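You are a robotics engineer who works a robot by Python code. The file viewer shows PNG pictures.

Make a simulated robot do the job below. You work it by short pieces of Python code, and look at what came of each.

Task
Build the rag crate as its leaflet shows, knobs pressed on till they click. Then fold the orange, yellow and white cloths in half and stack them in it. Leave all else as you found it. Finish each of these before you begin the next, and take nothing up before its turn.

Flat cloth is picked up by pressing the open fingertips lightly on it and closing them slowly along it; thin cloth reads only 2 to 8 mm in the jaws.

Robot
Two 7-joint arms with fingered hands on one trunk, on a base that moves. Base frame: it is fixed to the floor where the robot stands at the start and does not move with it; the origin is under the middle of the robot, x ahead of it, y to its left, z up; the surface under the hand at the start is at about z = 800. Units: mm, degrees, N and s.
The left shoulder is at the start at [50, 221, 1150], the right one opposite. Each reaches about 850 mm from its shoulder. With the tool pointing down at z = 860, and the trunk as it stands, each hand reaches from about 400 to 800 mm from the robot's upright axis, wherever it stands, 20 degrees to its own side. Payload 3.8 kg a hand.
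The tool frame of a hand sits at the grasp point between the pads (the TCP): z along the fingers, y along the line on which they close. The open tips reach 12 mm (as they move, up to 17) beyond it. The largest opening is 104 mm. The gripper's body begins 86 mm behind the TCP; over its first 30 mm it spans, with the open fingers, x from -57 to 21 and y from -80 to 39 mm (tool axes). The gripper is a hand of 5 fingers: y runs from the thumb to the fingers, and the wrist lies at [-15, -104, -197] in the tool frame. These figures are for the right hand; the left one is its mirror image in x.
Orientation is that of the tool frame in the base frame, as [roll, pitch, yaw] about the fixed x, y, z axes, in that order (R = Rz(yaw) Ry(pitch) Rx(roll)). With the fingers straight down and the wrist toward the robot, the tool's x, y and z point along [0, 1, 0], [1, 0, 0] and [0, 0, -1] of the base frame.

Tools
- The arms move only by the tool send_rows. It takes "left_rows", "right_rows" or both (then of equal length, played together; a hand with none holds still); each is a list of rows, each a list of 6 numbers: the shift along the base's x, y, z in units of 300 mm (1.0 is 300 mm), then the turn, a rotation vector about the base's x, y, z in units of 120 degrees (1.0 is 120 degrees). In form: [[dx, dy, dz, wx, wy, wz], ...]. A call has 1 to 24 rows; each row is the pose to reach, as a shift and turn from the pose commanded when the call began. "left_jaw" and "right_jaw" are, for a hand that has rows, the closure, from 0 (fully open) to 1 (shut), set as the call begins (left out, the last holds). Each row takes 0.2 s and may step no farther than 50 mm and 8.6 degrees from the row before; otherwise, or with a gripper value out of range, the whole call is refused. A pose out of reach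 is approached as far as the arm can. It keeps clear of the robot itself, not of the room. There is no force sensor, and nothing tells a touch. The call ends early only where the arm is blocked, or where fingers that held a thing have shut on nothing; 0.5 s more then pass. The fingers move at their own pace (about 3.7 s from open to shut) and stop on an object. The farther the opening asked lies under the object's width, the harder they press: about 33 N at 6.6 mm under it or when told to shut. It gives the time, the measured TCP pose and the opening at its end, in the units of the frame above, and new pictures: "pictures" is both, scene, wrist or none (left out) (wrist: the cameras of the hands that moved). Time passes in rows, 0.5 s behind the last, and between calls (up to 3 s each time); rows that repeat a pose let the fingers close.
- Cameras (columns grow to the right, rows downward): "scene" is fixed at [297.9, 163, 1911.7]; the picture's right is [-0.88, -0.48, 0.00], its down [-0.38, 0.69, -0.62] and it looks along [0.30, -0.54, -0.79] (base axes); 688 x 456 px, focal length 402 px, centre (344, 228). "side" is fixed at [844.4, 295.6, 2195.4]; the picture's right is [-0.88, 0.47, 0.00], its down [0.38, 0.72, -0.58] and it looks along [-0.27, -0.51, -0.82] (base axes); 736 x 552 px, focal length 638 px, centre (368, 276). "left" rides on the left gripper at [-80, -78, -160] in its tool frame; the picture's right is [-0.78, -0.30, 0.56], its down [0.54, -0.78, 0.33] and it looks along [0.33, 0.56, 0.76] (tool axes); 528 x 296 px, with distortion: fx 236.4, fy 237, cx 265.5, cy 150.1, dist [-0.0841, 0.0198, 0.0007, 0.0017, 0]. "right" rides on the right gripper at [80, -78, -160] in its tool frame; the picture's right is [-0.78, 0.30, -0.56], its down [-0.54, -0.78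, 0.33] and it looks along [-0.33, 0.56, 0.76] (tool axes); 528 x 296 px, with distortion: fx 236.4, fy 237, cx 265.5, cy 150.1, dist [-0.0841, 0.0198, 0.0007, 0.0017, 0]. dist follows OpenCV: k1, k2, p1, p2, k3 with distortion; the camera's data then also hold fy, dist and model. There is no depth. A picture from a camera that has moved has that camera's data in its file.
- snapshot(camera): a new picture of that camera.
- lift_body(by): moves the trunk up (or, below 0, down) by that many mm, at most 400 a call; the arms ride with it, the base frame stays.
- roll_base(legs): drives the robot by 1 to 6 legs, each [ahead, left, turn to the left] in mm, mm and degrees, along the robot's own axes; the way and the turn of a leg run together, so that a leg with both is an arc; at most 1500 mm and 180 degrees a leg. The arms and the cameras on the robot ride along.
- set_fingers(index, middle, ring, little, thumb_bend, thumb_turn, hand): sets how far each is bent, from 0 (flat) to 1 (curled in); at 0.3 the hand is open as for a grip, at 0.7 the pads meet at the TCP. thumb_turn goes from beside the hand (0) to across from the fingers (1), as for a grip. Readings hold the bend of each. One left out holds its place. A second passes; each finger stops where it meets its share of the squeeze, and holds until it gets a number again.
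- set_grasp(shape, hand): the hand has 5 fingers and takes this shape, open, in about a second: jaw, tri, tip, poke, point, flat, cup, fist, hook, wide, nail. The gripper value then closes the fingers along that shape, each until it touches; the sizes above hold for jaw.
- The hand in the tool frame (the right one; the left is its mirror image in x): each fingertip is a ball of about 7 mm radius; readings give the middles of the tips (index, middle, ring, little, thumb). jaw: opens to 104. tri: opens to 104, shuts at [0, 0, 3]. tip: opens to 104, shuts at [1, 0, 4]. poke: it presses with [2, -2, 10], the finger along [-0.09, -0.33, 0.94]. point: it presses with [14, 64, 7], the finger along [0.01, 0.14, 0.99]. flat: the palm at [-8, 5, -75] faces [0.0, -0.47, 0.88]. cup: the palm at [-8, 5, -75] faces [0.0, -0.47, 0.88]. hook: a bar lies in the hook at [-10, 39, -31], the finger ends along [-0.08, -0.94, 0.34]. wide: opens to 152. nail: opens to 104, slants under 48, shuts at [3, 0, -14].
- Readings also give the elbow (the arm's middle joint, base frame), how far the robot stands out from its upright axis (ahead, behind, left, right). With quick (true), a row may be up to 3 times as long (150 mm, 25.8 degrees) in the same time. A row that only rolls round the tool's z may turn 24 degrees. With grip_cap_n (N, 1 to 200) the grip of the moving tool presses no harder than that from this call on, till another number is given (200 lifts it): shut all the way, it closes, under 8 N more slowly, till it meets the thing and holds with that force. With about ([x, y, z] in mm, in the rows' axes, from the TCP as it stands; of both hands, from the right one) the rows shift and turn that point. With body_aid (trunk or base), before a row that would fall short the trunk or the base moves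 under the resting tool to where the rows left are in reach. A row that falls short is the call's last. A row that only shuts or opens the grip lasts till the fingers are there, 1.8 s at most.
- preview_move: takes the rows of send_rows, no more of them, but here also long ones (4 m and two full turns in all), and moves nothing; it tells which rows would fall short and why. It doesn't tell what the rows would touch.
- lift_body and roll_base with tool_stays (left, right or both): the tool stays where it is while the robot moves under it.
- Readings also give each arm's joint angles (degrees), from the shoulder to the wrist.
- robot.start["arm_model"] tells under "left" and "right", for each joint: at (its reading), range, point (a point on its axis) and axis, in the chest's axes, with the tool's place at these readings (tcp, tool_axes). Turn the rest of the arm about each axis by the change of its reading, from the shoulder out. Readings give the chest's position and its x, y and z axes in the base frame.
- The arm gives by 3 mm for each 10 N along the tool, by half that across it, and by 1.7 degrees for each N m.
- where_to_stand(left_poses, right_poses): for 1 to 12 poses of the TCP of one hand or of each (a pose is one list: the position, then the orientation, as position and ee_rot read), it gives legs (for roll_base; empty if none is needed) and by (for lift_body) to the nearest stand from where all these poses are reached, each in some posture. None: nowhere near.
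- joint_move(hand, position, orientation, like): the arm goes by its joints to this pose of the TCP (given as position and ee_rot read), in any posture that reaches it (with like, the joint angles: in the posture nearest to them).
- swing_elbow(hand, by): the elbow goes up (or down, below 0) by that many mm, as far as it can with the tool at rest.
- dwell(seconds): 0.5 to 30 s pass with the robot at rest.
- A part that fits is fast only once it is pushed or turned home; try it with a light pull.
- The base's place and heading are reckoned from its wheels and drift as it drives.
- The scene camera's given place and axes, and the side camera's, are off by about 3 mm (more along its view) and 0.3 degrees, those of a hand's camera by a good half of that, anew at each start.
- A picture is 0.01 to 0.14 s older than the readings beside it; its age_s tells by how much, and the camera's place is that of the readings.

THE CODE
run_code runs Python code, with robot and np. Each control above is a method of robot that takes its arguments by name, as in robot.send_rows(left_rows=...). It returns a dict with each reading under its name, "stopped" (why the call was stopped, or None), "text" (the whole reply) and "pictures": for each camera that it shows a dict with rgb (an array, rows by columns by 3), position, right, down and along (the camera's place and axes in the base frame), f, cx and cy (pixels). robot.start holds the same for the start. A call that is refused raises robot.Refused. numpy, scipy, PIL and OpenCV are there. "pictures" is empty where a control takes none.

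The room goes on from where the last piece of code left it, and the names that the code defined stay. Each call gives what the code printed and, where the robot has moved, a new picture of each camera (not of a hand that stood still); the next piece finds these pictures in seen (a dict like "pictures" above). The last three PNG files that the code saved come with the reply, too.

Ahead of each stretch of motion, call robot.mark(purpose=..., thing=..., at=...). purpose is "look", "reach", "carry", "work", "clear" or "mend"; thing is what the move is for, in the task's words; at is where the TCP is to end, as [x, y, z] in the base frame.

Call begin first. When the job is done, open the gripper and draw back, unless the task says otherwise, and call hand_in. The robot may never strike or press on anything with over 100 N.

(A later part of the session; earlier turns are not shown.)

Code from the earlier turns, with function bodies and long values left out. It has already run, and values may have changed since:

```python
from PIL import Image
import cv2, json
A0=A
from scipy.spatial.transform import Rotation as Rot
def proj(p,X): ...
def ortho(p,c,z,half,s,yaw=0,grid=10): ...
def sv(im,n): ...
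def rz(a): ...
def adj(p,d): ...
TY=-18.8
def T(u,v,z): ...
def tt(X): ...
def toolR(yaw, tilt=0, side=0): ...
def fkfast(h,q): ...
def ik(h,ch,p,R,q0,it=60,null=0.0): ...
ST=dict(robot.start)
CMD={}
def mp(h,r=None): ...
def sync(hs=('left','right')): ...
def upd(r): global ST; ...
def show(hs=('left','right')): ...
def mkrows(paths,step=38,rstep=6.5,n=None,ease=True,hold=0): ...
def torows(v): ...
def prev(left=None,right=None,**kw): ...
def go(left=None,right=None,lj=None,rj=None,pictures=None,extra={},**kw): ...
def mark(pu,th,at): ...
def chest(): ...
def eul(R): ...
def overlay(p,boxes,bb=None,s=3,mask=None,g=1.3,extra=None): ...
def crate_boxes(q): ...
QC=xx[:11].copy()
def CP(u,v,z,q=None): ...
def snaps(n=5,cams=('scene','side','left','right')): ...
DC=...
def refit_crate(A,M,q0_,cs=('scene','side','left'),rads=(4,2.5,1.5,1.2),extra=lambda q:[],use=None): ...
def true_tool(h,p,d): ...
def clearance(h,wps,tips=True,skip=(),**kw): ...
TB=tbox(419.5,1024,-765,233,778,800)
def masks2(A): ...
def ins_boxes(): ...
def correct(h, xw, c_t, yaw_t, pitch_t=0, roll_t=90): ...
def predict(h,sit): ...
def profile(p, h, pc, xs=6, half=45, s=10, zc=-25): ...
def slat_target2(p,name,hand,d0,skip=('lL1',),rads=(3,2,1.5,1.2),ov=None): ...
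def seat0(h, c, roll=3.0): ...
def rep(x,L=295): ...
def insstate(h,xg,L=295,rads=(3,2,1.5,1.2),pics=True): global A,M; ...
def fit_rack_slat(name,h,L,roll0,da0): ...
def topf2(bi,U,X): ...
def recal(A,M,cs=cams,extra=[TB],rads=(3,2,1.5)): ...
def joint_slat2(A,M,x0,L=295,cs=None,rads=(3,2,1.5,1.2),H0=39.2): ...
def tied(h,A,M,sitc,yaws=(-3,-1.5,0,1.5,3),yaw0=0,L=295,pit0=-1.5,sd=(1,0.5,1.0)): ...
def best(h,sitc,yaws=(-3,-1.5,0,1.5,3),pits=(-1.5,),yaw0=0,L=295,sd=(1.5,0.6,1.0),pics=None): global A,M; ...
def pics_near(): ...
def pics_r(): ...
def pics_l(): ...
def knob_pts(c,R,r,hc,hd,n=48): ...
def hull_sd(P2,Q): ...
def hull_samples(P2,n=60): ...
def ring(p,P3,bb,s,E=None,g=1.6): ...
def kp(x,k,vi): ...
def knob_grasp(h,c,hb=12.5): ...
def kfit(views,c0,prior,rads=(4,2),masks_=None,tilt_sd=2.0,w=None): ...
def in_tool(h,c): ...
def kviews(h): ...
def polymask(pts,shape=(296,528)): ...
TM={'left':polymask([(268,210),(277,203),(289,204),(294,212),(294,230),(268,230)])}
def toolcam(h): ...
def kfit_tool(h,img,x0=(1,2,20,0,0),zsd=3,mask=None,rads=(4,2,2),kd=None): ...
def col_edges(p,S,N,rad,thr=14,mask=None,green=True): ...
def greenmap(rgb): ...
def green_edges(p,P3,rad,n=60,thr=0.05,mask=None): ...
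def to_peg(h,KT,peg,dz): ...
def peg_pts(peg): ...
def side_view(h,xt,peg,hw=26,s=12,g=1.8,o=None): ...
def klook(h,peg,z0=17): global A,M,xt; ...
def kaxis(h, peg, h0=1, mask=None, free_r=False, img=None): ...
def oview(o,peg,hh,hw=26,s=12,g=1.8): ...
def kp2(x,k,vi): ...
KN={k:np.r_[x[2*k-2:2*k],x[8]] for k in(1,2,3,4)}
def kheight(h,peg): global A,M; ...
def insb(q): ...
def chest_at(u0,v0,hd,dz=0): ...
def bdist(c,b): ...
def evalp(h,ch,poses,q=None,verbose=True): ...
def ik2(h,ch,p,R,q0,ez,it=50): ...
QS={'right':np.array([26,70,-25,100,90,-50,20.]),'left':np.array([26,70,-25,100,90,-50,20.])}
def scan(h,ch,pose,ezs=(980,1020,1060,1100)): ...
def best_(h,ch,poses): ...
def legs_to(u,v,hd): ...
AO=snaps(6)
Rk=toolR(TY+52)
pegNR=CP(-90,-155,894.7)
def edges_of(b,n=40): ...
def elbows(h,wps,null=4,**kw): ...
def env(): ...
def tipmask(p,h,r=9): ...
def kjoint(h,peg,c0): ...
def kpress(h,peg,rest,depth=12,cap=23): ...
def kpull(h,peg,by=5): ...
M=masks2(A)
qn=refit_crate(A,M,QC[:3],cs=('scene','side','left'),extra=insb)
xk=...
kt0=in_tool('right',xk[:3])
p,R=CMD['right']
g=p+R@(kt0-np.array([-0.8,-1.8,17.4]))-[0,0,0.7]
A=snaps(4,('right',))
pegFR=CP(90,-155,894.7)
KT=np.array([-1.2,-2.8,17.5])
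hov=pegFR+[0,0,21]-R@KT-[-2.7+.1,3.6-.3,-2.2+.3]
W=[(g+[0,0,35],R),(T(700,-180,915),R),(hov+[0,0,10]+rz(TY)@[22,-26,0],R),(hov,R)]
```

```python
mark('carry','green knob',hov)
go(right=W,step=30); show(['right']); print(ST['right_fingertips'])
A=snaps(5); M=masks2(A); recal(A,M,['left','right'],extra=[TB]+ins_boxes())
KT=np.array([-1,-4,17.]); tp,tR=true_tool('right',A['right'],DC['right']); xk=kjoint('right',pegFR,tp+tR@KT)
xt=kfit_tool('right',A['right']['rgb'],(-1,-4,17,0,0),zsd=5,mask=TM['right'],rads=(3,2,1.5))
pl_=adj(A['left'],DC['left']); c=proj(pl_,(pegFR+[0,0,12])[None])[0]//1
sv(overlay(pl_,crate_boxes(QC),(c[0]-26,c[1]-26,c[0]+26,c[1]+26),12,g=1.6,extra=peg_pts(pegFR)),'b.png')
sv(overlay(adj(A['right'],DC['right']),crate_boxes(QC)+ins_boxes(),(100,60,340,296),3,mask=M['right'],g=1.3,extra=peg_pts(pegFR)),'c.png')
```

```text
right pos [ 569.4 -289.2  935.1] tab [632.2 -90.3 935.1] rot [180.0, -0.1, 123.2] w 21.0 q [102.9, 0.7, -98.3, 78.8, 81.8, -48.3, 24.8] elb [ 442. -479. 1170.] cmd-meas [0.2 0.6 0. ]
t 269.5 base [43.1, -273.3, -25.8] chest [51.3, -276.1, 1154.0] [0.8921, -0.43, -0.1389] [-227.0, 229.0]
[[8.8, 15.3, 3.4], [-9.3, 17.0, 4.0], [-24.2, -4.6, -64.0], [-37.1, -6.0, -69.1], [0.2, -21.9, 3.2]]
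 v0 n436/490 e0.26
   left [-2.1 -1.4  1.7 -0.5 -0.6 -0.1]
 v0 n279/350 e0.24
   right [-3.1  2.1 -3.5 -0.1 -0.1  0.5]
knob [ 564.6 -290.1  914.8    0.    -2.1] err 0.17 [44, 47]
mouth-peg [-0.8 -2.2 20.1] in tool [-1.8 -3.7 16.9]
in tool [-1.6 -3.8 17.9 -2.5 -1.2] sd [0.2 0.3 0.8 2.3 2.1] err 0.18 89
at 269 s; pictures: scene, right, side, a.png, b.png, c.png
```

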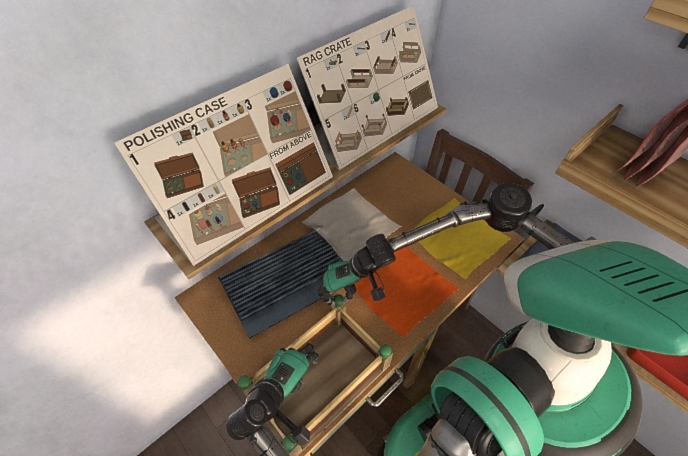

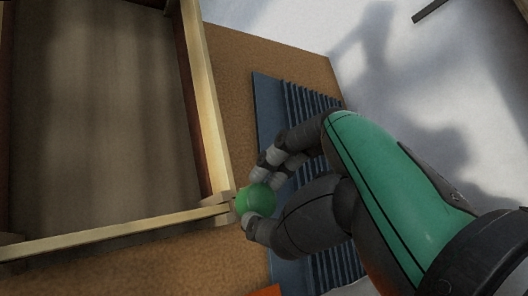

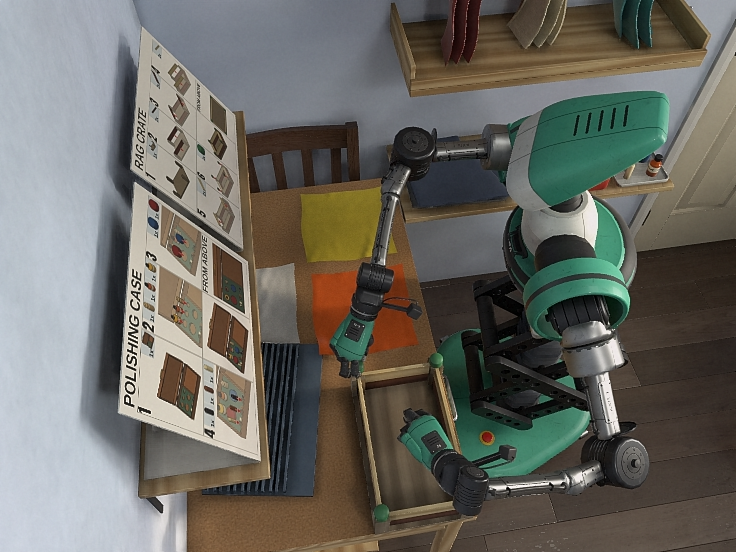

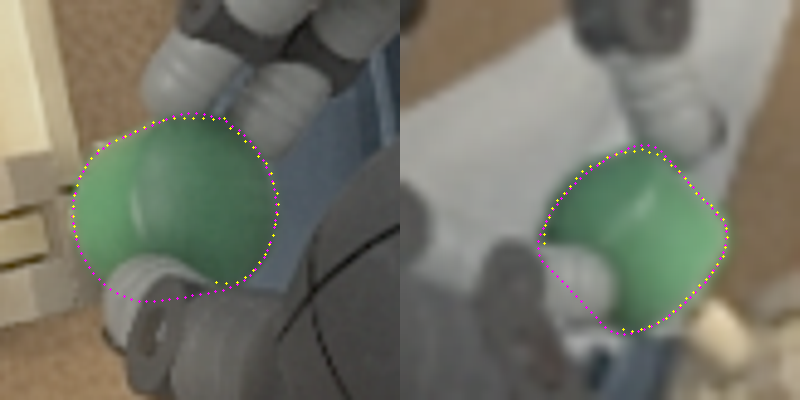

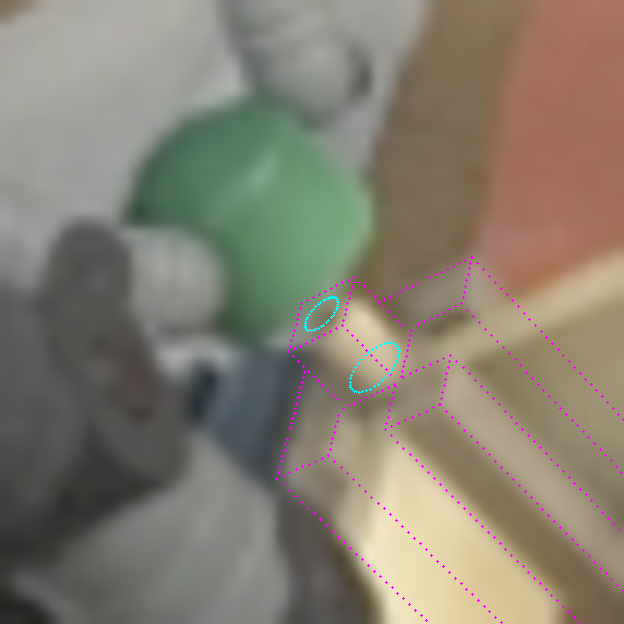

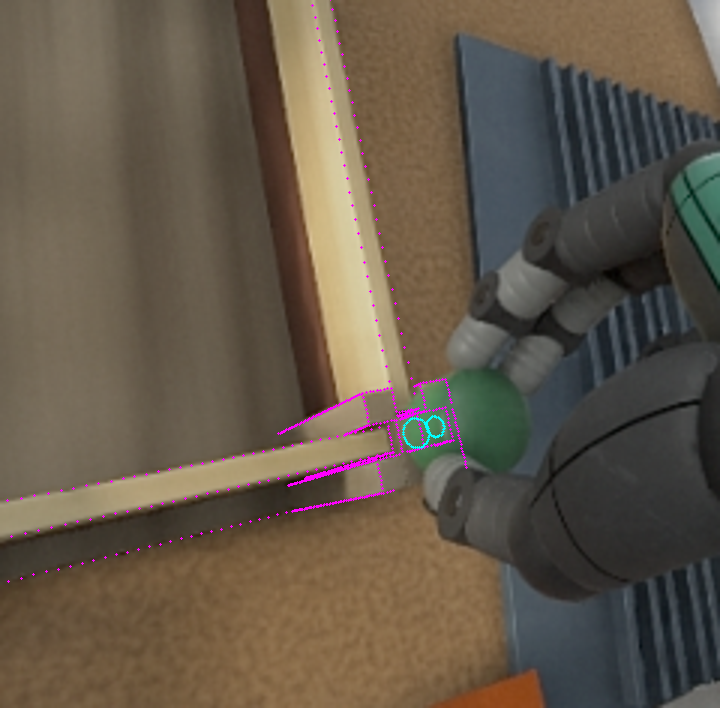

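```python
KT=np.array([-1.7,-3.7,17.2]); g=to_peg('right',KT,pegFR+[-.2,0,0],3.5); R=CMD['right'][1]
mark('work','green knob',g+[0,0,-4])
go(right=[(g+[0,0,11.5],R),(g,R)],n=4,ease=False); show(['right']); print(ST['right_fingertips'])
A=snaps(5); M=masks2(A); recal(A,M,['left','right'],extra=[TB]+ins_boxes())
tp,tR=true_tool('right',A['right'],DC['right']); xk=kjoint('right',pegFR,tp+tR@KT)
```

```text
shift [  0.6   2.1 -16.3]
right pos [ 569.8 -287.2  918.6] tab [632.  -88.3 918.6] rot [180.0, -0.2, 123.2] w 20.8 q [101.3, 0.2, -99.2, 78.2, 80.2, -47.0, 25.3] elb [ 443.1 -476.6 1161. ] cmd-meas [0.5 0.7 0.2]
t 270.6 base [43.1, -273.4, -25.8] chest [51.3, -276.2, 1154.1] [0.8921, -0.43, -0.1389] [-227.0, 229.0]
[[8.8, 15.3, 3.4], [-9.3, 17.0, 4.0], [-24.2, -4.6, -64.0], [-37.1, -6.0, -69.1], [0.2, -21.9, 3.2]]
 v0 n435/490 e0.24
   left [-2.4 -1.4  1.7 -0.5 -0.6 -0. ]
 v0 n226/282 e0.19
   right [-3.1  1.8 -3.6 -0.1 -0.1  0.6]
knob [ 565.1 -288.   898.5    0.1   -2.9] err 0.23 [44, 46]
mouth-peg [-0.3 -0.2  3.8] in tool [-1.8 -3.8 16.8]
at 271 s; pictures: scene, right, side, a.png
```

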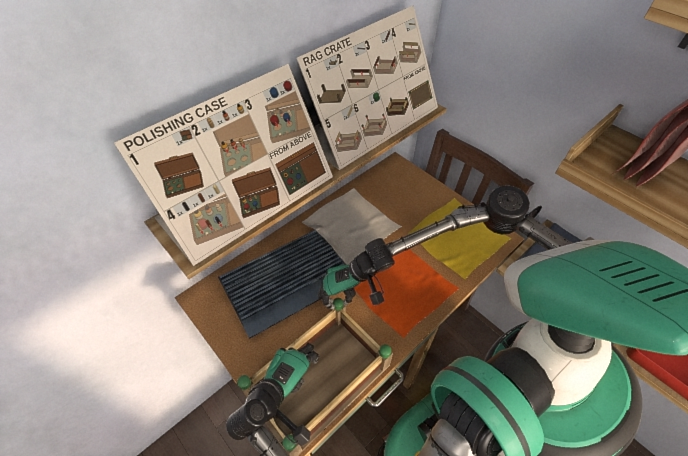

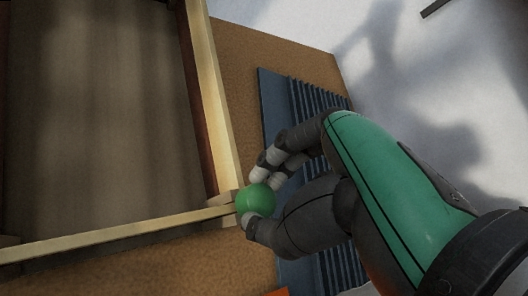

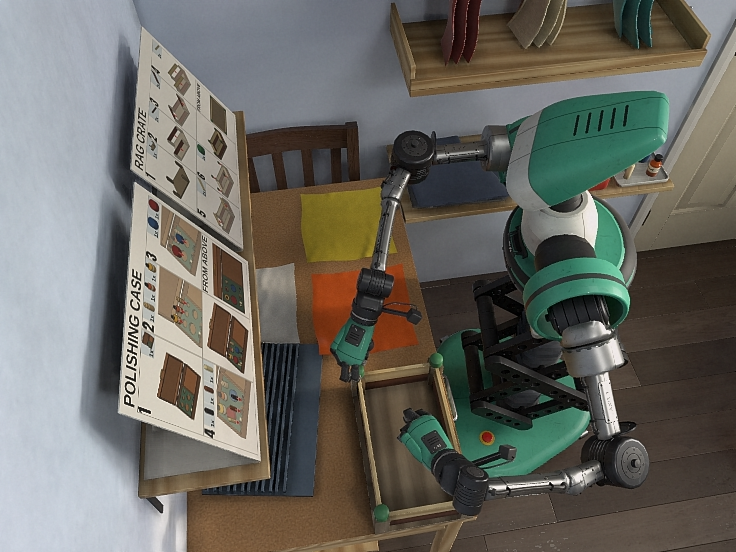

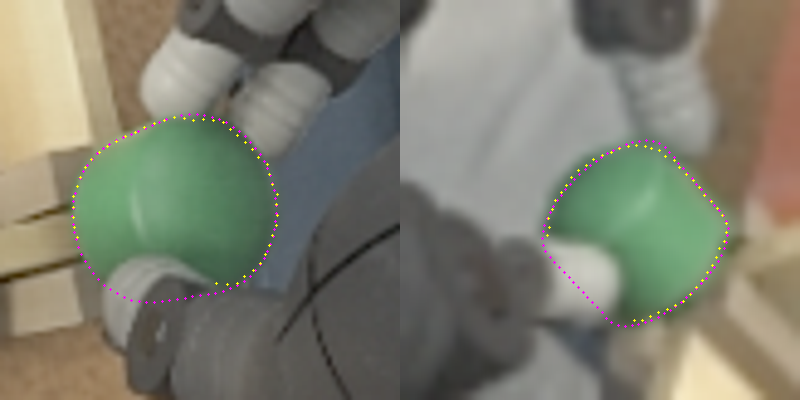

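```python
kpress('right',pegFR,4.5,11.5)
im1=Image.open('b.png').copy()
kpull('right',pegFR)
sv(np.vstack([np.array(im1),np.array(Image.open('b.png'))]),'b.png')
```

```text
right pos [ 569.8 -286.2  913.5] tab [631.6 -87.3 913.5] rot [179.3, 0.0, 123.3] w 19.6 q [100.4, 0.0, -99.5, 77.9, 79.1, -46.1, 25.6] elb [ 442.9 -475.6 1157. ] cmd-meas [  0.5  -0.3 -10.7]
t 272.7 base [43.1, -273.4, -25.8] chest [48.7, -276.6, 1154.4] [0.8924, -0.43, -0.1368] [-227.0, 229.0]
[[7.7, 13.3, 2.8], [-9.7, 15.5, 2.5], [-25.4, -4.2, -64.6], [-37.1, -5.1, -71.2], [0.5, -20.3, 2.8]]
 v0 n420/479 e0.24
   left [-2.3 -1.1  1.4 -0.6 -0.6 -0. ]
 v0 n198/259 e0.13
   right [-3.1  1.8 -3.7 -0.  -0.1  0.5]
height over post -1.3 [ 0.   0.1 14.1] err 0.42
ball bottoms over post [6.3 6.6 5.8]
right pos [ 570.4 -287.2  918. ] tab [632.5 -88.1 918. ] rot [179.9, -0.1, 123.2] w 19.4 q [100.8, 0.1, -98.8, 78.0, 79.8, -47.3, 25.1] elb [ 443.1 -476.6 1159.1] cmd-meas [-0.1  0.7  0.5]
t 274.7 base [43.1, -273.4, -25.8] chest [51.2, -276.5, 1154.2] [0.8921, -0.43, -0.1389] [-227.0, 229.0]
[[9.3, 14.3, 3.7], [-7.4, 16.7, 3.9], [-25.0, -6.4, -61.9], [-36.8, -7.1, -67.1], [0.9, -20.9, 2.5]]
 v0 n420/486 e0.24
   left [-2.3 -0.9  1.  -0.6 -0.6 -0. ]
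 v0 n210/279 e0.26
   right [-3.5  1.7 -3.   0.  -0.1  0.5]
height over post -1.7 [-0.  -0.1 14.2] err 0.42
at 275 s; pictures: scene, side, a.png, b.png
```

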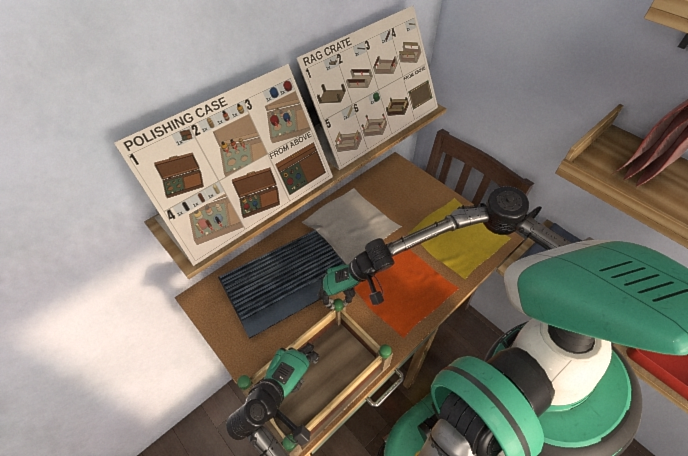

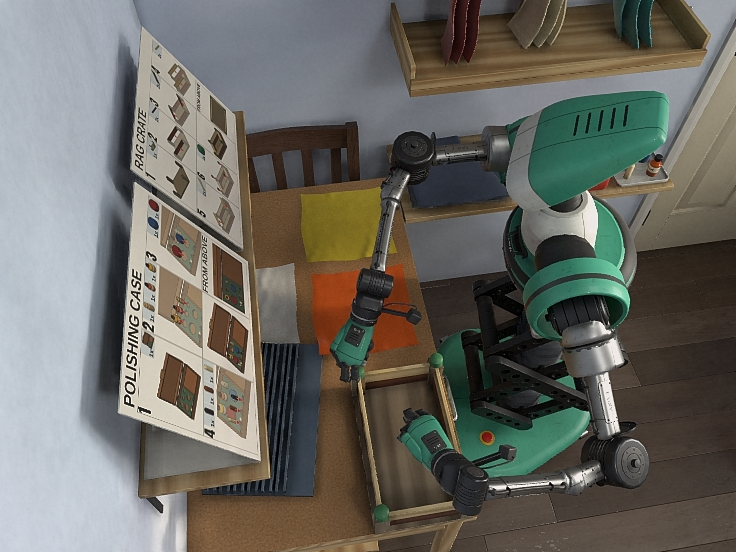

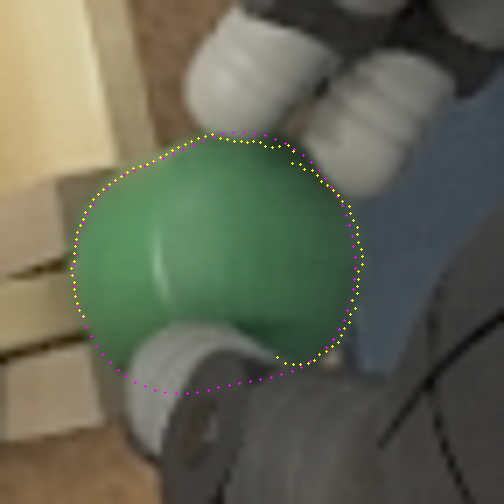

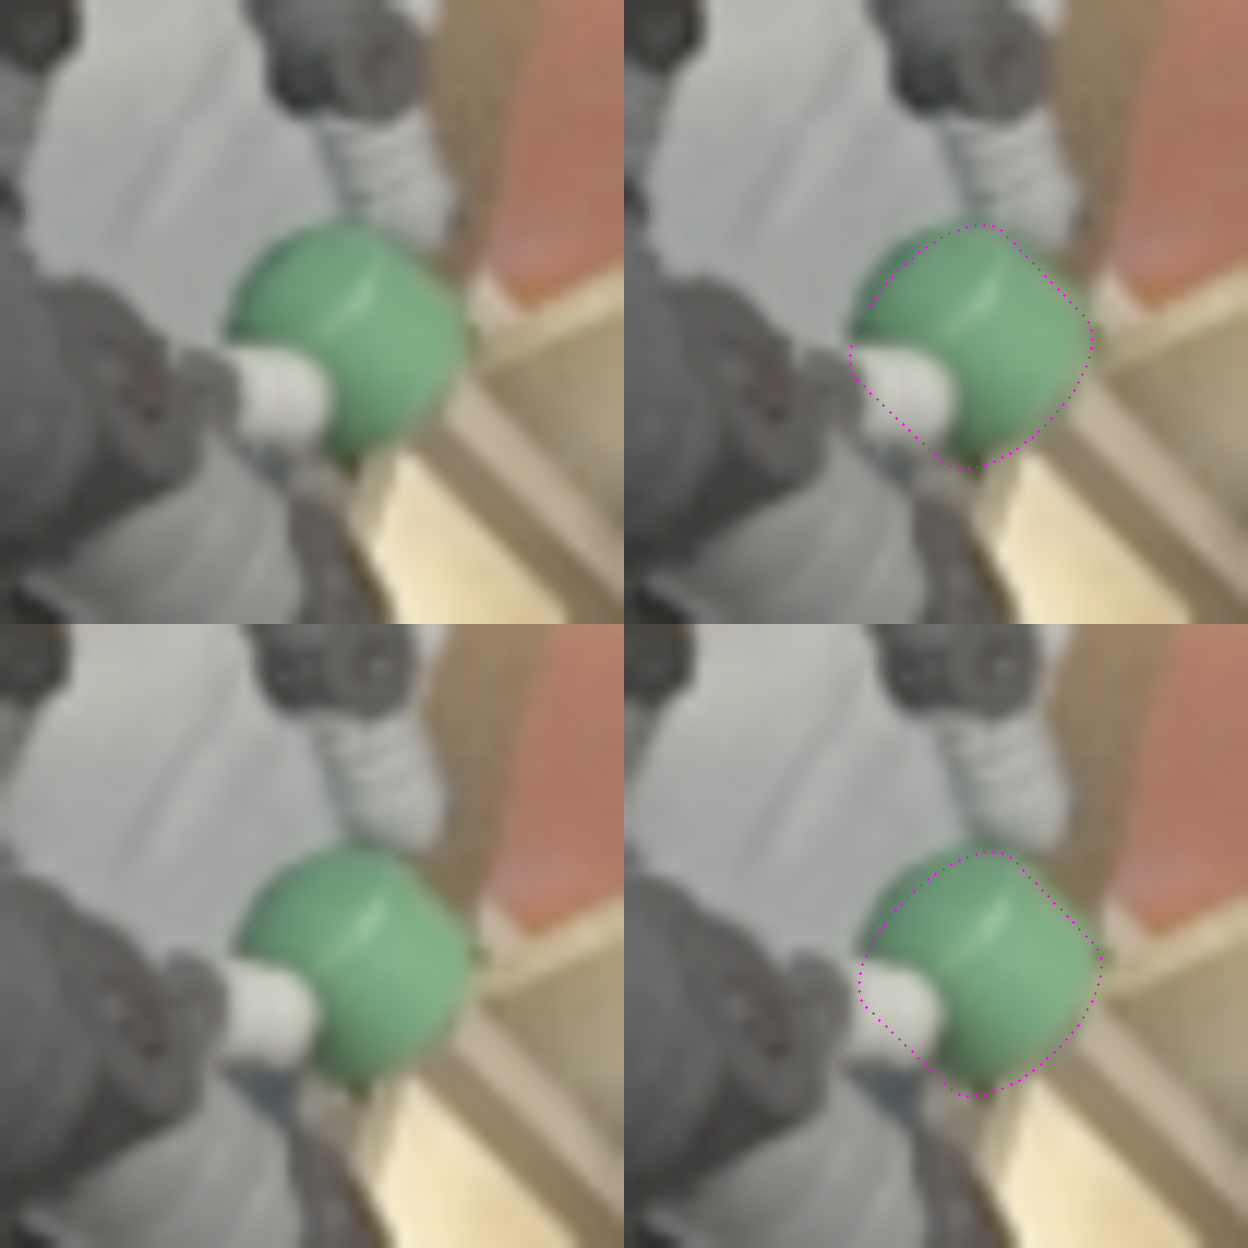

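```python
def colmask(im,name):
    hsv=cv2.cvtColor(im,cv2.COLOR_RGB2HSV).astype(int); H_,S_,V_=hsv[...,0],hsv[...,1],hsv[...,2]
    if name=='orange': m=(H_<12)&(S_>175)&(V_>90)
    elif name=='yellow': m=(H_>21)&(H_<34)&(S_>140)&(V_>60)
    else: m=(S_<62)&(V_>105)
    return cv2.morphologyEx(m.astype(np.uint8),cv2.MORPH_OPEN,np.ones((5,5),np.uint8))
def tortho(p,u,v,z,half,s=2,grid=20): return ortho(p,T(u,v,0),z,half,s,yaw=TY,grid=grid)
def outline(p,name,u,v,z=803,half=170,s=2):
    im=tortho(p,u,v,z,half,s,0); m=colmask(im,name); n,lab,st,ce=cv2.connectedComponentsWithStats(m)
    hx,hy=(half,half) if np.isscalar(half) else half
    k=1+np.argmax(st[1:,4]); ii,jj=np.nonzero(lab==k); U=u+hx-(ii+.5)/s; V=v+hy-(jj+.5)/s
    C=[np.argmax(a*U+b*V) for a,b in((-1,1),(-1,-1),(1,1),(1,-1))]
    print(name,'area %.0f'%(len(U)/s/s),'centre %.1f %.1f'%(U.mean(),V.mean()),'NL,NR,FL,FR',[(round(U[c]),round(V[c])) for c in C])
    return U,V
DC['side']=np.array([0,1.2,2.5,0,-.15,0.]); DC['scene']=np.array([3.4,1.2,-1.2,-.2,-.05,-.15])
Aq=snaps(6); 
pso=adj(AO['side'],DC['side']); ps=adj(Aq['side'],DC['side']); pc=adj(Aq['scene'],DC['scene']); pco=adj(AO['scene'],DC['scene'])
UO,VO=outline(pso,'orange',580,-320); outline(pco,'orange',580,-320)
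UY,VY=outline(adj(A0['side'],DC['side']),'yellow',580,-610); UW,VW=outline(adj(A0['scene'],DC['scene']),'white',870,-372,half=(145,150))
for nm,U,V in(('o',UO,VO),('y',UY,VY),('w',UW,VW)):
    print(nm,[(int(v),int(U[abs(V-v)<2].min()),int(U[abs(V-v)<2].max())) for v in np.linspace(V.max()-25,V.min()+25,5)],'mid v',int(V[abs(U-U.mean())<2].max()),int(V[abs(U-U.mean())<2].min()))
sv(np.hstack([tortho(pso,580,-320,803,160,2),tortho(pco,580,-320,803,160,2)]),'a.png')
```

```text
orange area 49561 centre 562.4 -307.3 NL,NR,FL,FR [(461, -193), (454, -444), (704, -207), (619, -441)]
orange area 62127 centre 582.0 -316.1 NL,NR,FL,FR [(462, -190), (454, -442), (710, -207), (699, -447)]
yellow area 57400 centre 589.6 -615.6 NL,NR,FL,FR [(497, -528), (456, -734), (706, -490), (701, -737)]
white area 56414 centre 873.3 -372.4 NL,NR,FL,FR [(757, -256), (746, -490), (994, -251), (989, -494)]
o [(-211, 460, 703), (-263, 462, 688), (-315, 457, 679), (-367, 456, 649), (-419, 455, 625)] mid v -188 -441
y [(-502, 544, 707), (-555, 477, 710), (-608, 458, 711), (-661, 456, 705), (-714, 454, 701)] mid v -478 -731
w [(-271, 757, 993), (-321, 757, 997), (-370, 745, 998), (-420, 746, 992), (-469, 744, 989)] mid v -257 -486
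at 275 s; pictures: a.png
```

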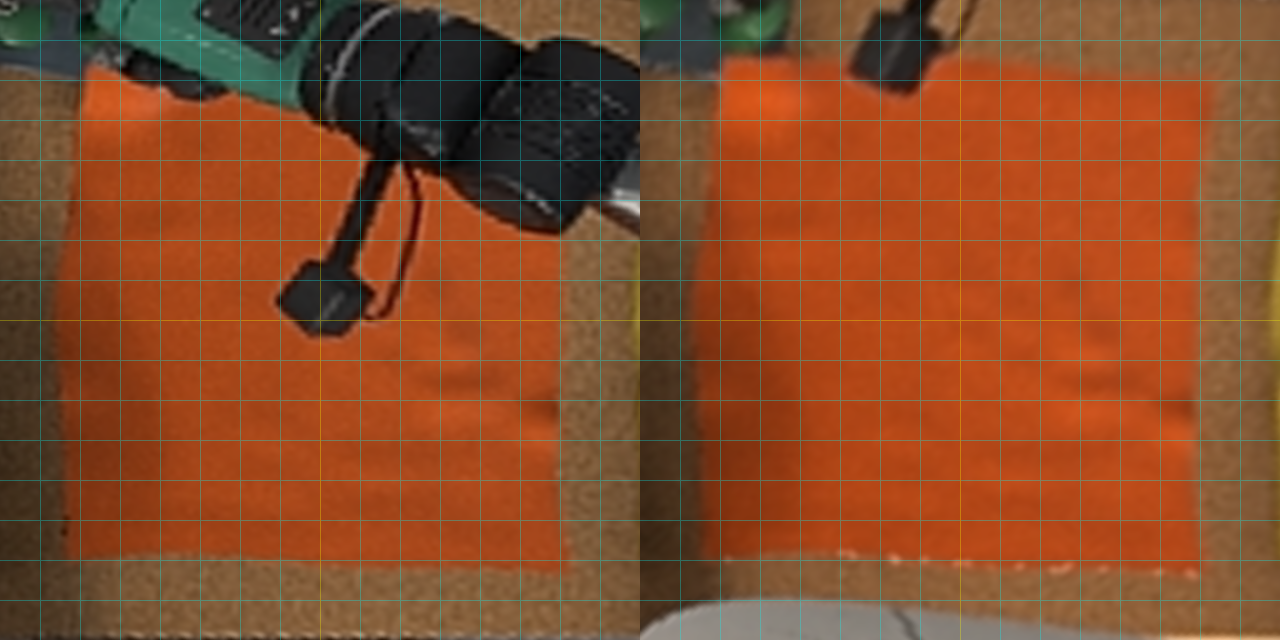

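```python
def simq(h,q,wps,start=None,null=0,ch=None,**kw):
    old=CMD[h]
    if start is not None: CMD[h]=start
    try:
        V=mkrows({h:wps},**kw)[h]; ch=ch or chest(); E=env(); o=[]; mm=99; cl=999
        for x in V:
            p=CMD[h][0]+x[:3]; R=Rot.from_rotvec(np.radians(x[3:])).as_matrix()@CMD[h][1]; q,e,m,P=ik(h,ch,p,R,q,null=null,it=25)
            S=[(P[3],60),((P[2]+P[3])/2,50),((P[3]+P[5])/2,36)]
            c_=min(bdist(c,E[k])-r for c,r in S for k in('shelf','sideshelf','upshelf')); cl=min(cl,c_); mm=min(mm,m if e<1.5 else -e); o.append(tt(P[3]))
    finally: CMD[h]=old
    o=np.array(o); return q,'margin %.0f clear %.0f elbow z %.0f..%.0f end %s q %s'%(mm,cl,o[:,2].min(),o[:,2].max(),np.round(o[-1]),np.round(q))
RR,RL=toolR(TY+14),toolR(TY-14)
def tw(L,R): return [(T(*a),R) for a in L]
p,R=CMD['right']
pathR=[(p+[0,0,25],R),(T(610,-250,915),toolR(TY+33)),(T(577,-419,845),RR)]
foldR=tw([(577,-419,812),(600,-419,870),(630,-419,925),(600,-419,905),(530,-419,815),(530,-419,850)],RR)
yelR=tw([(560,-560,880),(578,-713,850),(578,-713,812),(630,-713,925),(530,-713,815),(530,-713,860)],RR)
for ez in(1160,1100,1060,1030,1000):
    q,e,m,P=ik2('right',chest(),p,R,ST['right_joint angles'],ez); print(ez,np.round(q),round(m),np.round(tt(P[3])))
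    q,s=simq('right',q,pathR); print('   ',s); q,s=simq('right',q,foldR,start=pathR[-1]); print('   ',s); q,s=simq('right',q,yelR,start=foldR[-1]); print('   ',s)
pathL=[(T(560,-60,965),toolR(TY-45,10)),(T(580,-190,925),toolR(TY-20,3)),(T(584,-211,845),RL)]
foldL=tw([(584,-211,812),(605,-211,870),(635,-211,925),(605,-211,905),(535,-211,815),(535,-211,850)],RL)
yelL=tw([(560,-360,880),(584,-501,850),(584,-501,812),(635,-501,925),(535,-501,815),(535,-501,860)],RL)
q,s=simq('left',ST['left_joint angles'],pathL); print(s); q,s=simq('left',q,foldL,start=pathL[-1]); print(s); q,s=simq('left',q,yelL,start=foldL[-1]); print(s)
```

```text
1160 [101.  -0. -99.  78.  80. -47.  25.] 23 [ 443. -475. 1160.]
    margin 20 clear -29 elbow z 1151..1184 end [ 307. -717. 1151.] q [ 102.   56. -114.  124.   45.  -50.   66.]
    margin 10 clear -36 elbow z 1138..1187 end [ 281. -732. 1153.] q [ 104.   62. -117.  134.   41.  -54.   69.]
    margin 11 clear -15 elbow z 1133..1166 end [ 112. -760. 1133.] q [ 113.   96. -119.  109.   91.  -41.  -11.]
1100 [ 88.   0. -84.  78.  66. -59.  21.] 23 [ 439. -476. 1100.]
    margin 20 clear 50 elbow z 1088..1111 end [ 287. -722. 1088.] q [ 77.  59. -87. 124.  43. -59.  55.]
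    margin 10 clear 34 elbow z 1077..1114 end [ 260. -736. 1094.] q [ 77.  65. -89. 134.  40. -61.  59.]
    margin 11 clear 1 elbow z 1103..1150 end [ 116. -761. 1150.] q [ 79.  95. -87. 109.  93. -37. -11.]
1060 [ 79.  -2. -73.  78.  57. -66.  16.] 21 [ 430. -467. 1060.]
    margin 20 clear 79 elbow z 1038..1071 end [ 272. -715. 1044.] q [ 60.  57. -68. 124.  41. -65.  47.]
    margin 10 clear 67 elbow z 1034..1065 end [ 246. -730. 1054.] q [ 57.  63. -69. 134.  38. -66.  52.]
    margin 11 clear -10 elbow z 1067..1161 end [ 120. -761. 1161.] q [ 56.  96. -66. 109.  96. -35. -12.]
1030 [ 71.  -4. -65.  78.  49. -72.  12.] 19 [ 418. -453. 1030.]
    margin 18 clear 37 elbow z 992..1041 end [ 258. -699. 1001.] q [ 45.  52. -52. 124.  38. -70.  40.]
    margin 10 clear 38 elbow z 993..1020 end [ 231. -717. 1013.] q [ 41.  58. -51. 134.  36. -71.  45.]
    margin 11 clear -26 elbow z 1028..1177 end [ 126. -761. 1177.] q [ 32.  98. -44. 109.  99. -32. -12.]
1000 [ 63.  -9. -55.  78.  39. -78.   6.] 14 [ 400. -429. 1000.]
    margin 13 clear -16 elbow z 939..1011 end [ 238. -659.  943.] q [ 30.  41. -35. 124.  32. -78.  28.]
    margin 10 clear -18 elbow z 937..965 end [ 206. -677.  949.] q [ 23.  46. -33. 134.  31. -79.  32.]
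    margin 11 clear 5 elbow z 960..1064 end [ 103. -746. 1064.] q [-19.  71.  23. 109.  80. -54. -13.]
margin 2 clear 297 elbow z 1001..1274 end [ 455.   92. 1238.] q [-56. 145.  44. 126.  43. -53. 104.]
margin 0 clear 288 elbow z 1219..1282 end [ 452.   90. 1247.] q [-54. 145.  43. 136.  41. -59. 112.]
margin -401 clear 229 elbow z 1207..1240 end [ 470.   74. 1212.] q [-66. 147.  72. 110.  53. -81. 115.]
at 275 s; pictures: none, as the robot has not moved
```

```python
pL,RLc=CMD['left']; q0=np.array(ST['left_joint angles'])
for ez in(980,1001,1040,1080,1120):
    q,e,m,P=ik2('left',chest(),pL,RLc,q0,ez); print(ez,np.round(q),round(m),np.round(tt(P[3])))
paths={'a':pathL,
 'b':[(T(610,20,965),toolR(TY-60,15)),(T(650,-110,955),toolR(TY-38,8)),(T(610,-195,900),toolR(TY-20,2)),(T(584,-211,845),RL)],
 'c':[(T(600,20,965),toolR(TY-40,10)),(T(640,-110,955),toolR(TY-20,3)),(T(605,-195,900),RL),(T(584,-211,845),RL)]}
for k,W in paths.items():
    for nl in(0,2,6):
        q,s=simq('left',q0,W,null=nl); print(k,nl,s)
print(prev(left=paths['b']))
r=robot.preview_move(left_rows=torows(mkrows({'left':paths['b']})['left'])); print(r['text'][:1500])
```

```text
980 [-13.  50.  46. 109. 112. -93. -61.] 22 [188. 209. 980.]
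1001 [-20.  53.  48. 109. 116. -88. -63.] 27 [ 177.  222. 1001.]
1040 [-33.  59.  53. 109. 123. -81. -67.] 33 [ 164.  239. 1040.]
1080 [-49.  64.  62. 109. 131. -75. -72.] 17 [ 157.  251. 1080.]
1120 [-66.  67.  73. 109. 138. -70. -77.] 0 [ 155.  257. 1116.]
a 0 margin 2 clear 297 elbow z 1001..1274 end [ 455.   92. 1238.] q [-56. 145.  44. 126.  43. -53. 104.]
a 2 margin 4 clear 297 elbow z 1002..1270 end [ 455.   99. 1228.] q [-59. 143.  46. 126.  43. -55. 102.]
a 6 margin 4 clear 297 elbow z 1003..1266 end [ 455.  100. 1227.] q [-59. 143.  46. 126.  43. -55. 102.]
b 0 margin -270 clear 321 elbow z 1011..1357 end [ 401.   96. 1325.] q [-32. 147.  24. 138. 164.  47. -41.]
b 2 margin -272 clear 321 elbow z 1012..1357 end [ 402.   96. 1324.] q [-32. 147.  24. 139. 164.  47. -42.]
b 6 margin 4 clear 297 elbow z 1013..1293 end [ 455.  100. 1227.] q [-59. 143.  46. 126.  43. -55. 102.]
c 0 margin 1 clear 297 elbow z 1003..1280 end [ 455.   87. 1244.] q [-55. 146.  42. 126.  43. -52. 106.]
c 2 margin 4 clear 297 elbow z 1004..1275 end [ 455.   99. 1227.] q [-59. 143.  46. 126.  43. -55. 102.]
c 6 margin 4 clear 297 elbow z 1006..1268 end [ 455.  100. 1227.] q [-59. 143.  46. 126.  43. -55. 102.]
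13 rows: left hand would fall short: row 9, 10, 11, 12, 13 (row 9: the arm would meet the other arm; short by 18.0 mm and 3.0 degrees; another posture of the arm reaches the last pose; with body_aid the robot looks for a place from which the rows are in reach)
left fingertips at the last pose, as now bent (base frame): [[503.0, -410.0, 841.0], [512.0, -396.0, 841.0], [493.0, -363.0, 900.0], [498.0, -354.0, 907.0], [461.0, -373.0, 841.0]]
None
left hand would fall short: row 9, 10, 11, 12, 13 (row 9: the arm would meet the other arm; short by 18.0 mm and 3.0 degrees; another posture of the arm reaches the last pose; with body_aid the robot looks for a place from which the rows are in reach)
left fingertips at the last pose, as now bent (base frame): [[503.0, -410.0, 841.0], [512.0, -396.0, 841.0], [493.0, -363.0, 900.0], [498.0, -354.0, 907.0], [461.0, -373.0, 841.0]]
at 275 s; pictures: scene, side
```

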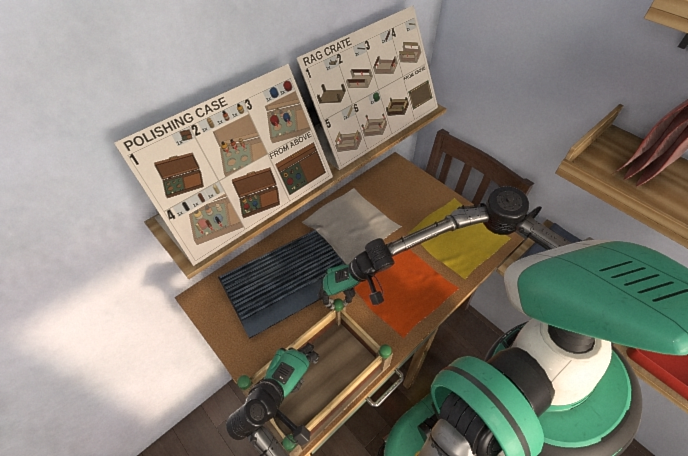

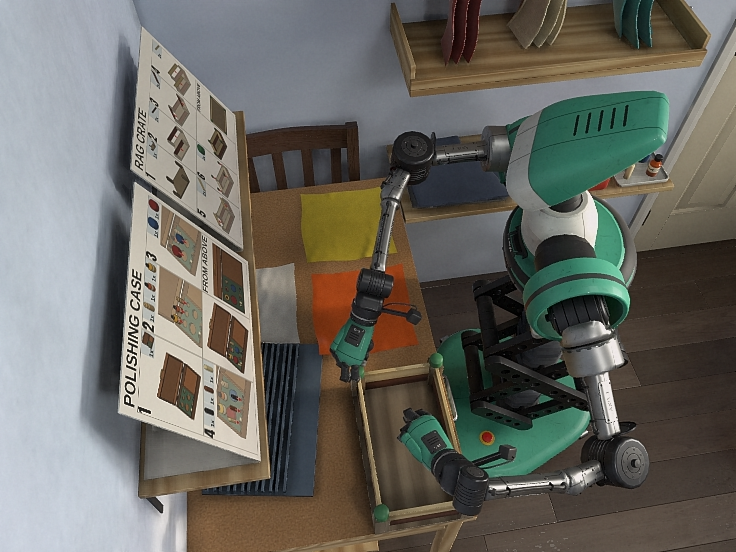

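```python
def fkw(h,q,ch=None):
    ch=ch or chest(); t,Rt,P,Ax=fkfast(h,np.array(q,float)); return ch[0]+ch[1]@t,ch[1]@Rt,(ch[1]@P.T).T+ch[0]
def jsim(h,q0,q1,n=10):
    for s in np.linspace(0,1,n+1):
        t,Rt,P=fkw(h,np.array(q0)*(1-s)+np.array(q1)*s); print('  %.1f'%s,np.round(tt(t)),'tool z',np.round(rz(-TY)@Rt[:,2],2),'elbow',np.round(tt(P[3])))
tgt=(T(584,-205,955),RL)
for ez in(1020,1060,1100):
    q1,e,m,P=ik2('left',chest(),*tgt,QS['left'],ez); print(ez,np.round(q1),round(m),np.round(tt(P[3])))
    q,s=simq('left',q1,[(T(584,-211,845),RL)]+foldL,start=tgt); print('   ',s); q,s=simq('left',q,yelL,start=foldL[-1]); print('   ',s)
    if ez==1060: jsim('left',q0,q1); qL1=q1
mid=(T(590,-40,965),toolR(TY-45,10))
q,s=simq('left',q0,[mid]); print(s)
for ez in(930,960,1000,1050,1100):
    q1,e,m,P=ik2('left',chest(),*mid,q,ez,it=100); print(ez,np.round(q1),round(m),np.round(tt(P[3])))
```

```text
1020 [ 59.  43. -51. 131.  41. -98.  58.] 13 [ 414.  128. 1020.]
    margin 8 clear 301 elbow z 978..1015 end [372. 145. 985.] q [ 46.  47. -62. 136.  23. -89.  65.]
    margin 10 clear 233 elbow z 969..1042 end [ 423. -140.  987.] q [ 61. -11. -74.  85.  14. -95.  71.]
1060 [ 70.  48. -61. 131.  46. -92.  64.] 13 [ 422.  144. 1060.]
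    margin 8 clear 294 elbow z 1011..1052 end [ 392.  154. 1020.] q [ 58.  50. -73. 136.  27. -85.  72.]
    margin 11 clear 239 elbow z 998..1063 end [ 442. -135. 1013.] q [ 68.  -9. -80.  85.  22. -93.  77.]
  0.0 [528. 103. 963.] tool z [ 0.1 -0.3 -0.9] elbow [ 178.  222. 1001.]
  0.1 [536.  63. 945.] tool z [-0.  -0.3 -0.9] elbow [203. 215. 987.]
  0.2 [543.  23. 935.] tool z [-0.1 -0.3 -0.9] elbow [229. 207. 978.]
  0.3 [549. -16. 929.] tool z [-0.2 -0.2 -0.9] elbow [257. 199. 974.]
  0.4 [554. -53. 928.] tool z [-0.3 -0.2 -0.9] elbow [285. 190. 973.]
  0.5 [559. -88. 929.] tool z [-0.3 -0.1 -0.9] elbow [313. 182. 978.]
  0.6 [ 563. -120.  932.] tool z [-0.3 -0.1 -0.9] elbow [339. 173. 987.]
  0.7 [ 567. -147.  936.] tool z [-0.3 -0.  -1. ] elbow [ 364.  165. 1000.]
  0.8 [ 572. -171.  941.] tool z [-0.2 -0.  -1. ] elbow [ 386.  157. 1017.]
  0.9 [ 578. -190.  948.] tool z [-0.1  0.  -1. ] elbow [ 406.  150. 1037.]
  1.0 [ 584. -205.  955.] tool z [ 0. -0. -1.] elbow [ 422.  144. 1060.]
1100 [ 82.  51. -73. 131.  50. -86.  69.] 13 [ 426.  154. 1100.]
    margin 8 clear 290 elbow z 1045..1091 end [ 410.  157. 1057.] q [ 70.  52. -85. 136.  30. -82.  78.]
    margin 11 clear 246 elbow z 1027..1088 end [ 458. -133. 1044.] q [ 76.  -8. -87.  85.  31. -90.  83.]
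margin 14 clear 405 elbow z 1003..1090 end [ 238.  255. 1090.] q [-18.  77.  29. 130.  87. -53.  -6.]
930 [ 11.  39.  17. 130.  68. -88. -14.] 14 [266. 155. 930.]
960 [  7.  48.  17. 130.  72. -80. -11.] 14 [256. 188. 960.]
1000 [  2.  58.  17. 130.  77. -71.  -9.] 14 [ 247.  219. 1000.]
1050 [ -6.  69.  21. 130.  83. -60.  -7.] 14 [ 241.  243. 1050.]
1100 [-23.  79.  34. 130.  88. -51.  -6.] 14 [ 237.  257. 1100.]
at 275 s; pictures: none, as the robot has not moved
```

```python
p,R=CMD['right']
mark('clear','green knob',p+[0,0,25])
go(right=[(p,R)],n=1,ease=False,rj=1-44/104,extra=dict(grip_cap_n=20))
go(right=[(p+[0,0,24],R)],n=1,ease=False)
mark('reach','orange cloth',T(577,-419,850))
r=upd(robot.swing_elbow(hand='right',by=-105)); print(r['stopped']); sync(('right',)); show(['right'])
pathR=[(T(612,-230,930),toolR(TY+36)),(T(585,-385,885),toolR(TY+18)),(T(580,-420,850),RR)]
for nl in(0,4): print(simq('right',ST['right_joint angles'],pathR,null=nl)[1])
clearance('right',pathR)
```

```text
None
right pos [ 570.1 -287.4  943. ] tab [632.3 -88.3 943. ] rot [-179.9, 0.0, 123.3] w 42.8 q [81.6, -1.6, -72.8, 78.1, 59.7, -67.6, 16.8] elb [ 433.6 -467.2 1076. ] cmd-meas [0. 0. 0.]
t 278.4 base [43.1, -273.4, -25.8] chest [50.7, -276.3, 1154.9] [0.8922, -0.4301, -0.1379] [-227.0, 229.0]
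margin 21 clear 74 elbow z 1050..1072 end [ 275. -715. 1050.] q [ 62.  57. -70. 123.  42. -65.  47.]
margin 21 clear 65 elbow z 1064..1075 end [ 279. -718. 1064.] q [ 67.  58. -75. 123.  43. -63.  50.]
right 11 rows; joint margin 21; near: {('tip', 'post1-1'): (21, 1)}
at 278 s; pictures: scene, right, side
```

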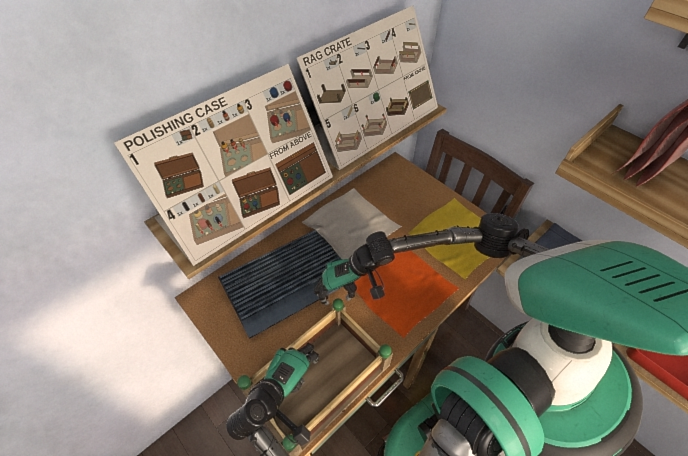

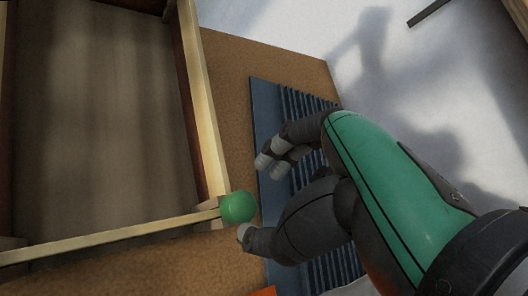

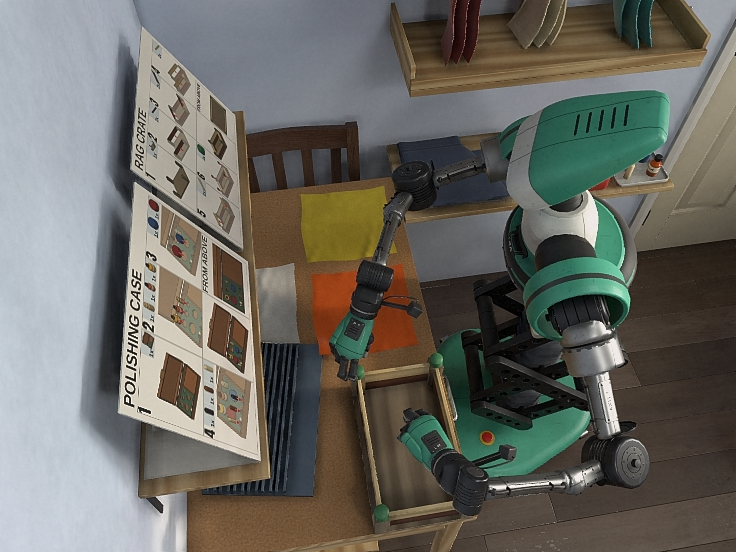

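```python
go(right=pathR); show(['right'])
tgt=(T(586,-205,975),RL)
qL1,e,m,P=ik2('left',chest(),*tgt,QS['left'],1085); print(np.round(qL1),m,tt(P[3]))
zs=[fkw('left',np.array(ST['left_joint angles'])*(1-s)+qL1*s)[0][2] for s in np.linspace(0,1,11)]; print(min(zs))
mark('reach','orange cloth',T(584,-211,850))
try:
    r=upd(robot.joint_move(hand='left',position=[float(v) for v in tgt[0]],orientation=[float(v) for v in eul(RL)],like=[float(v) for v in qL1])); print(r['stopped'],r['text'][:200]); sync(('left',))
except robot.Refused as e: print('refused',e)
show()
```

```text
right pos [ 413.3 -584.1  849.2] tab [ 579.5 -419.7  849.2] rot [179.7, -0.1, 85.2] w 42.8 q [59.5, 56.5, -67.3, 123.6, 41.2, -65.2, 46.8] elb [ 271.8 -714.7 1043. ] cmd-meas [ 0.4 -0.4  0.8]
t 281.1 base [43.1, -273.4, -25.8] chest [50.8, -276.7, 1154.1] [0.8921, -0.4299, -0.139] [-227.0, 229.0]
[ 77.  49. -64. 130.  51. -91.  65.] 13.779131973542462 [ 428.   146.6 1085. ]
940.6877725255458
None time: 284.5
left_position: [488.3, -383.0, 974.4]
left_ee_rot: [-179.8, 0.0, 57.4]
left_gripper_width: 37.2
left_shape: tri
left_bend: [0.54, 0.55, 0.95, 0.96, 0.56, 1.0]
left_fingertips: [[-8.8, 27.0
left pos [ 488.3 -383.   974.4] tab [ 585.7 -205.2  974.4] rot [-179.8, 0.0, 57.4] w 37.2 q [75.0, 48.4, -62.8, 130.2, 50.0, -92.4, 64.5] elb [ 427.3  144.3 1079.1] cmd-meas [0. 0. 0.]
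right pos [ 413.4 -584.   849.7] tab [ 579.5 -419.6  849.7] rot [179.8, 0.0, 85.2] w 42.8 q [59.5, 56.4, -67.4, 123.4, 41.2, -65.1, 46.7] elb [ 272.7 -714.2 1044. ] cmd-meas [ 0.3 -0.5  0.3]
t 284.5 base [43.1, -273.3, -25.8] chest [50.7, -276.4, 1155.3] [0.8923, -0.43, -0.1375] [-227.0, 229.0]
at 285 s; pictures: scene, right, left, side
```

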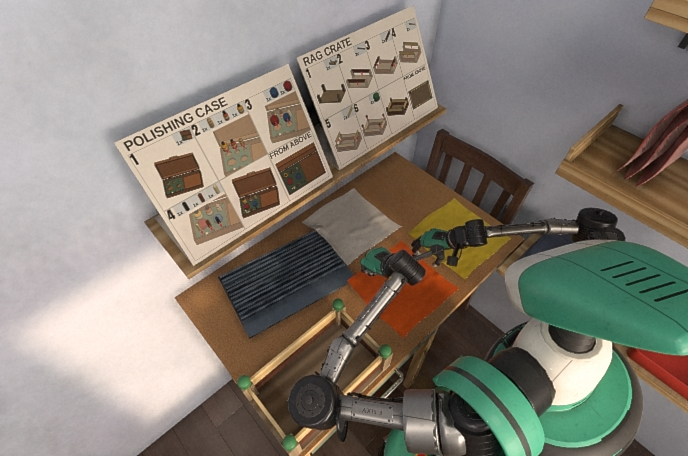

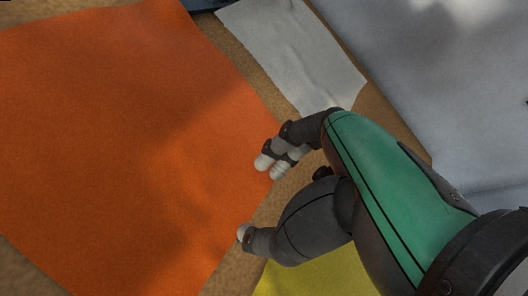

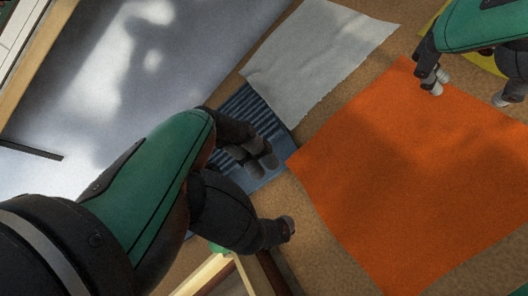

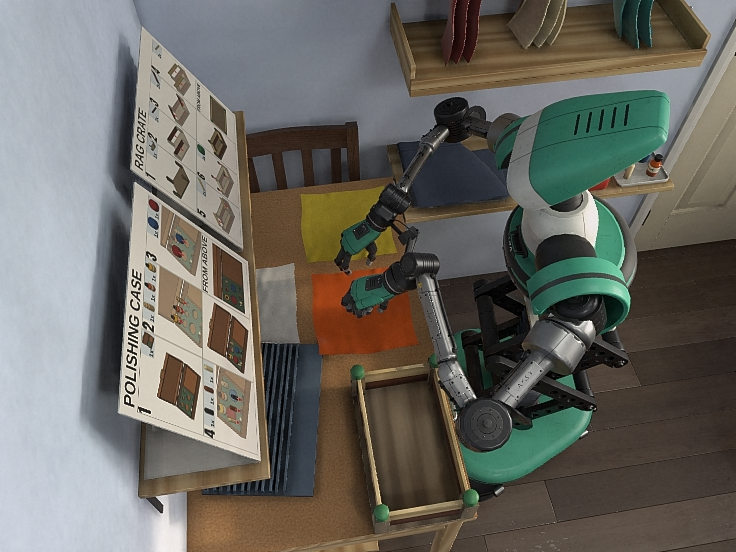

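```python
A=snaps(5); M=masks2(A)
DC['right']=np.array([-2.5,3.5,-2.5,-.3,-.1,.5]); DC['left']=np.array([-1.8,-1.7,2.5,-.4,-.5,-.1])
pr=adj(A['right'],DC['right']); pl_=adj(A['left'],DC['left'])
sv(np.hstack([tortho(pl_,580,-320,802,160,2),tortho(pr,580,-320,802,160,2)]),'a.png')
outline(pl_,'orange',580,-320,802); outline(pr,'orange',580,-320,802)
WL=[(T(586,-209,880),RL),(T(586,-209,810),RL)]; WR=[(T(580,-422,812),RR)]
r=robot.preview_move(**{h+'_rows':torows(v) for h,v in mkrows({'left':WL,'right':WR}).items()}); print(r['text'][:600])
```

```text
orange area 57815 centre 592.0 -308.9 NL,NR,FL,FR [(484, -192), (522, -436), (715, -198), (704, -446)]
orange area 51868 centre 586.8 -314.5 NL,NR,FL,FR [(542, -189), (497, -436), (710, -208), (697, -403)]
every row is in reach
left fingertips at the last pose, as now bent (base frame): [[506.0, -409.0, 807.0], [515.0, -395.0, 807.0], [495.0, -362.0, 866.0], [500.0, -352.0, 873.0], [464.0, -371.0, 807.0]]
right fingertips at the last pose, as now bent (base frame): [[443.0, -579.0, 807.0], [442.0, -596.0, 807.0], [404.0, -610.0, 867.0], [402.0, -622.0, 872.0], [383.0, -583.0, 808.0]]
at 285 s; pictures: scene, side, a.png
```

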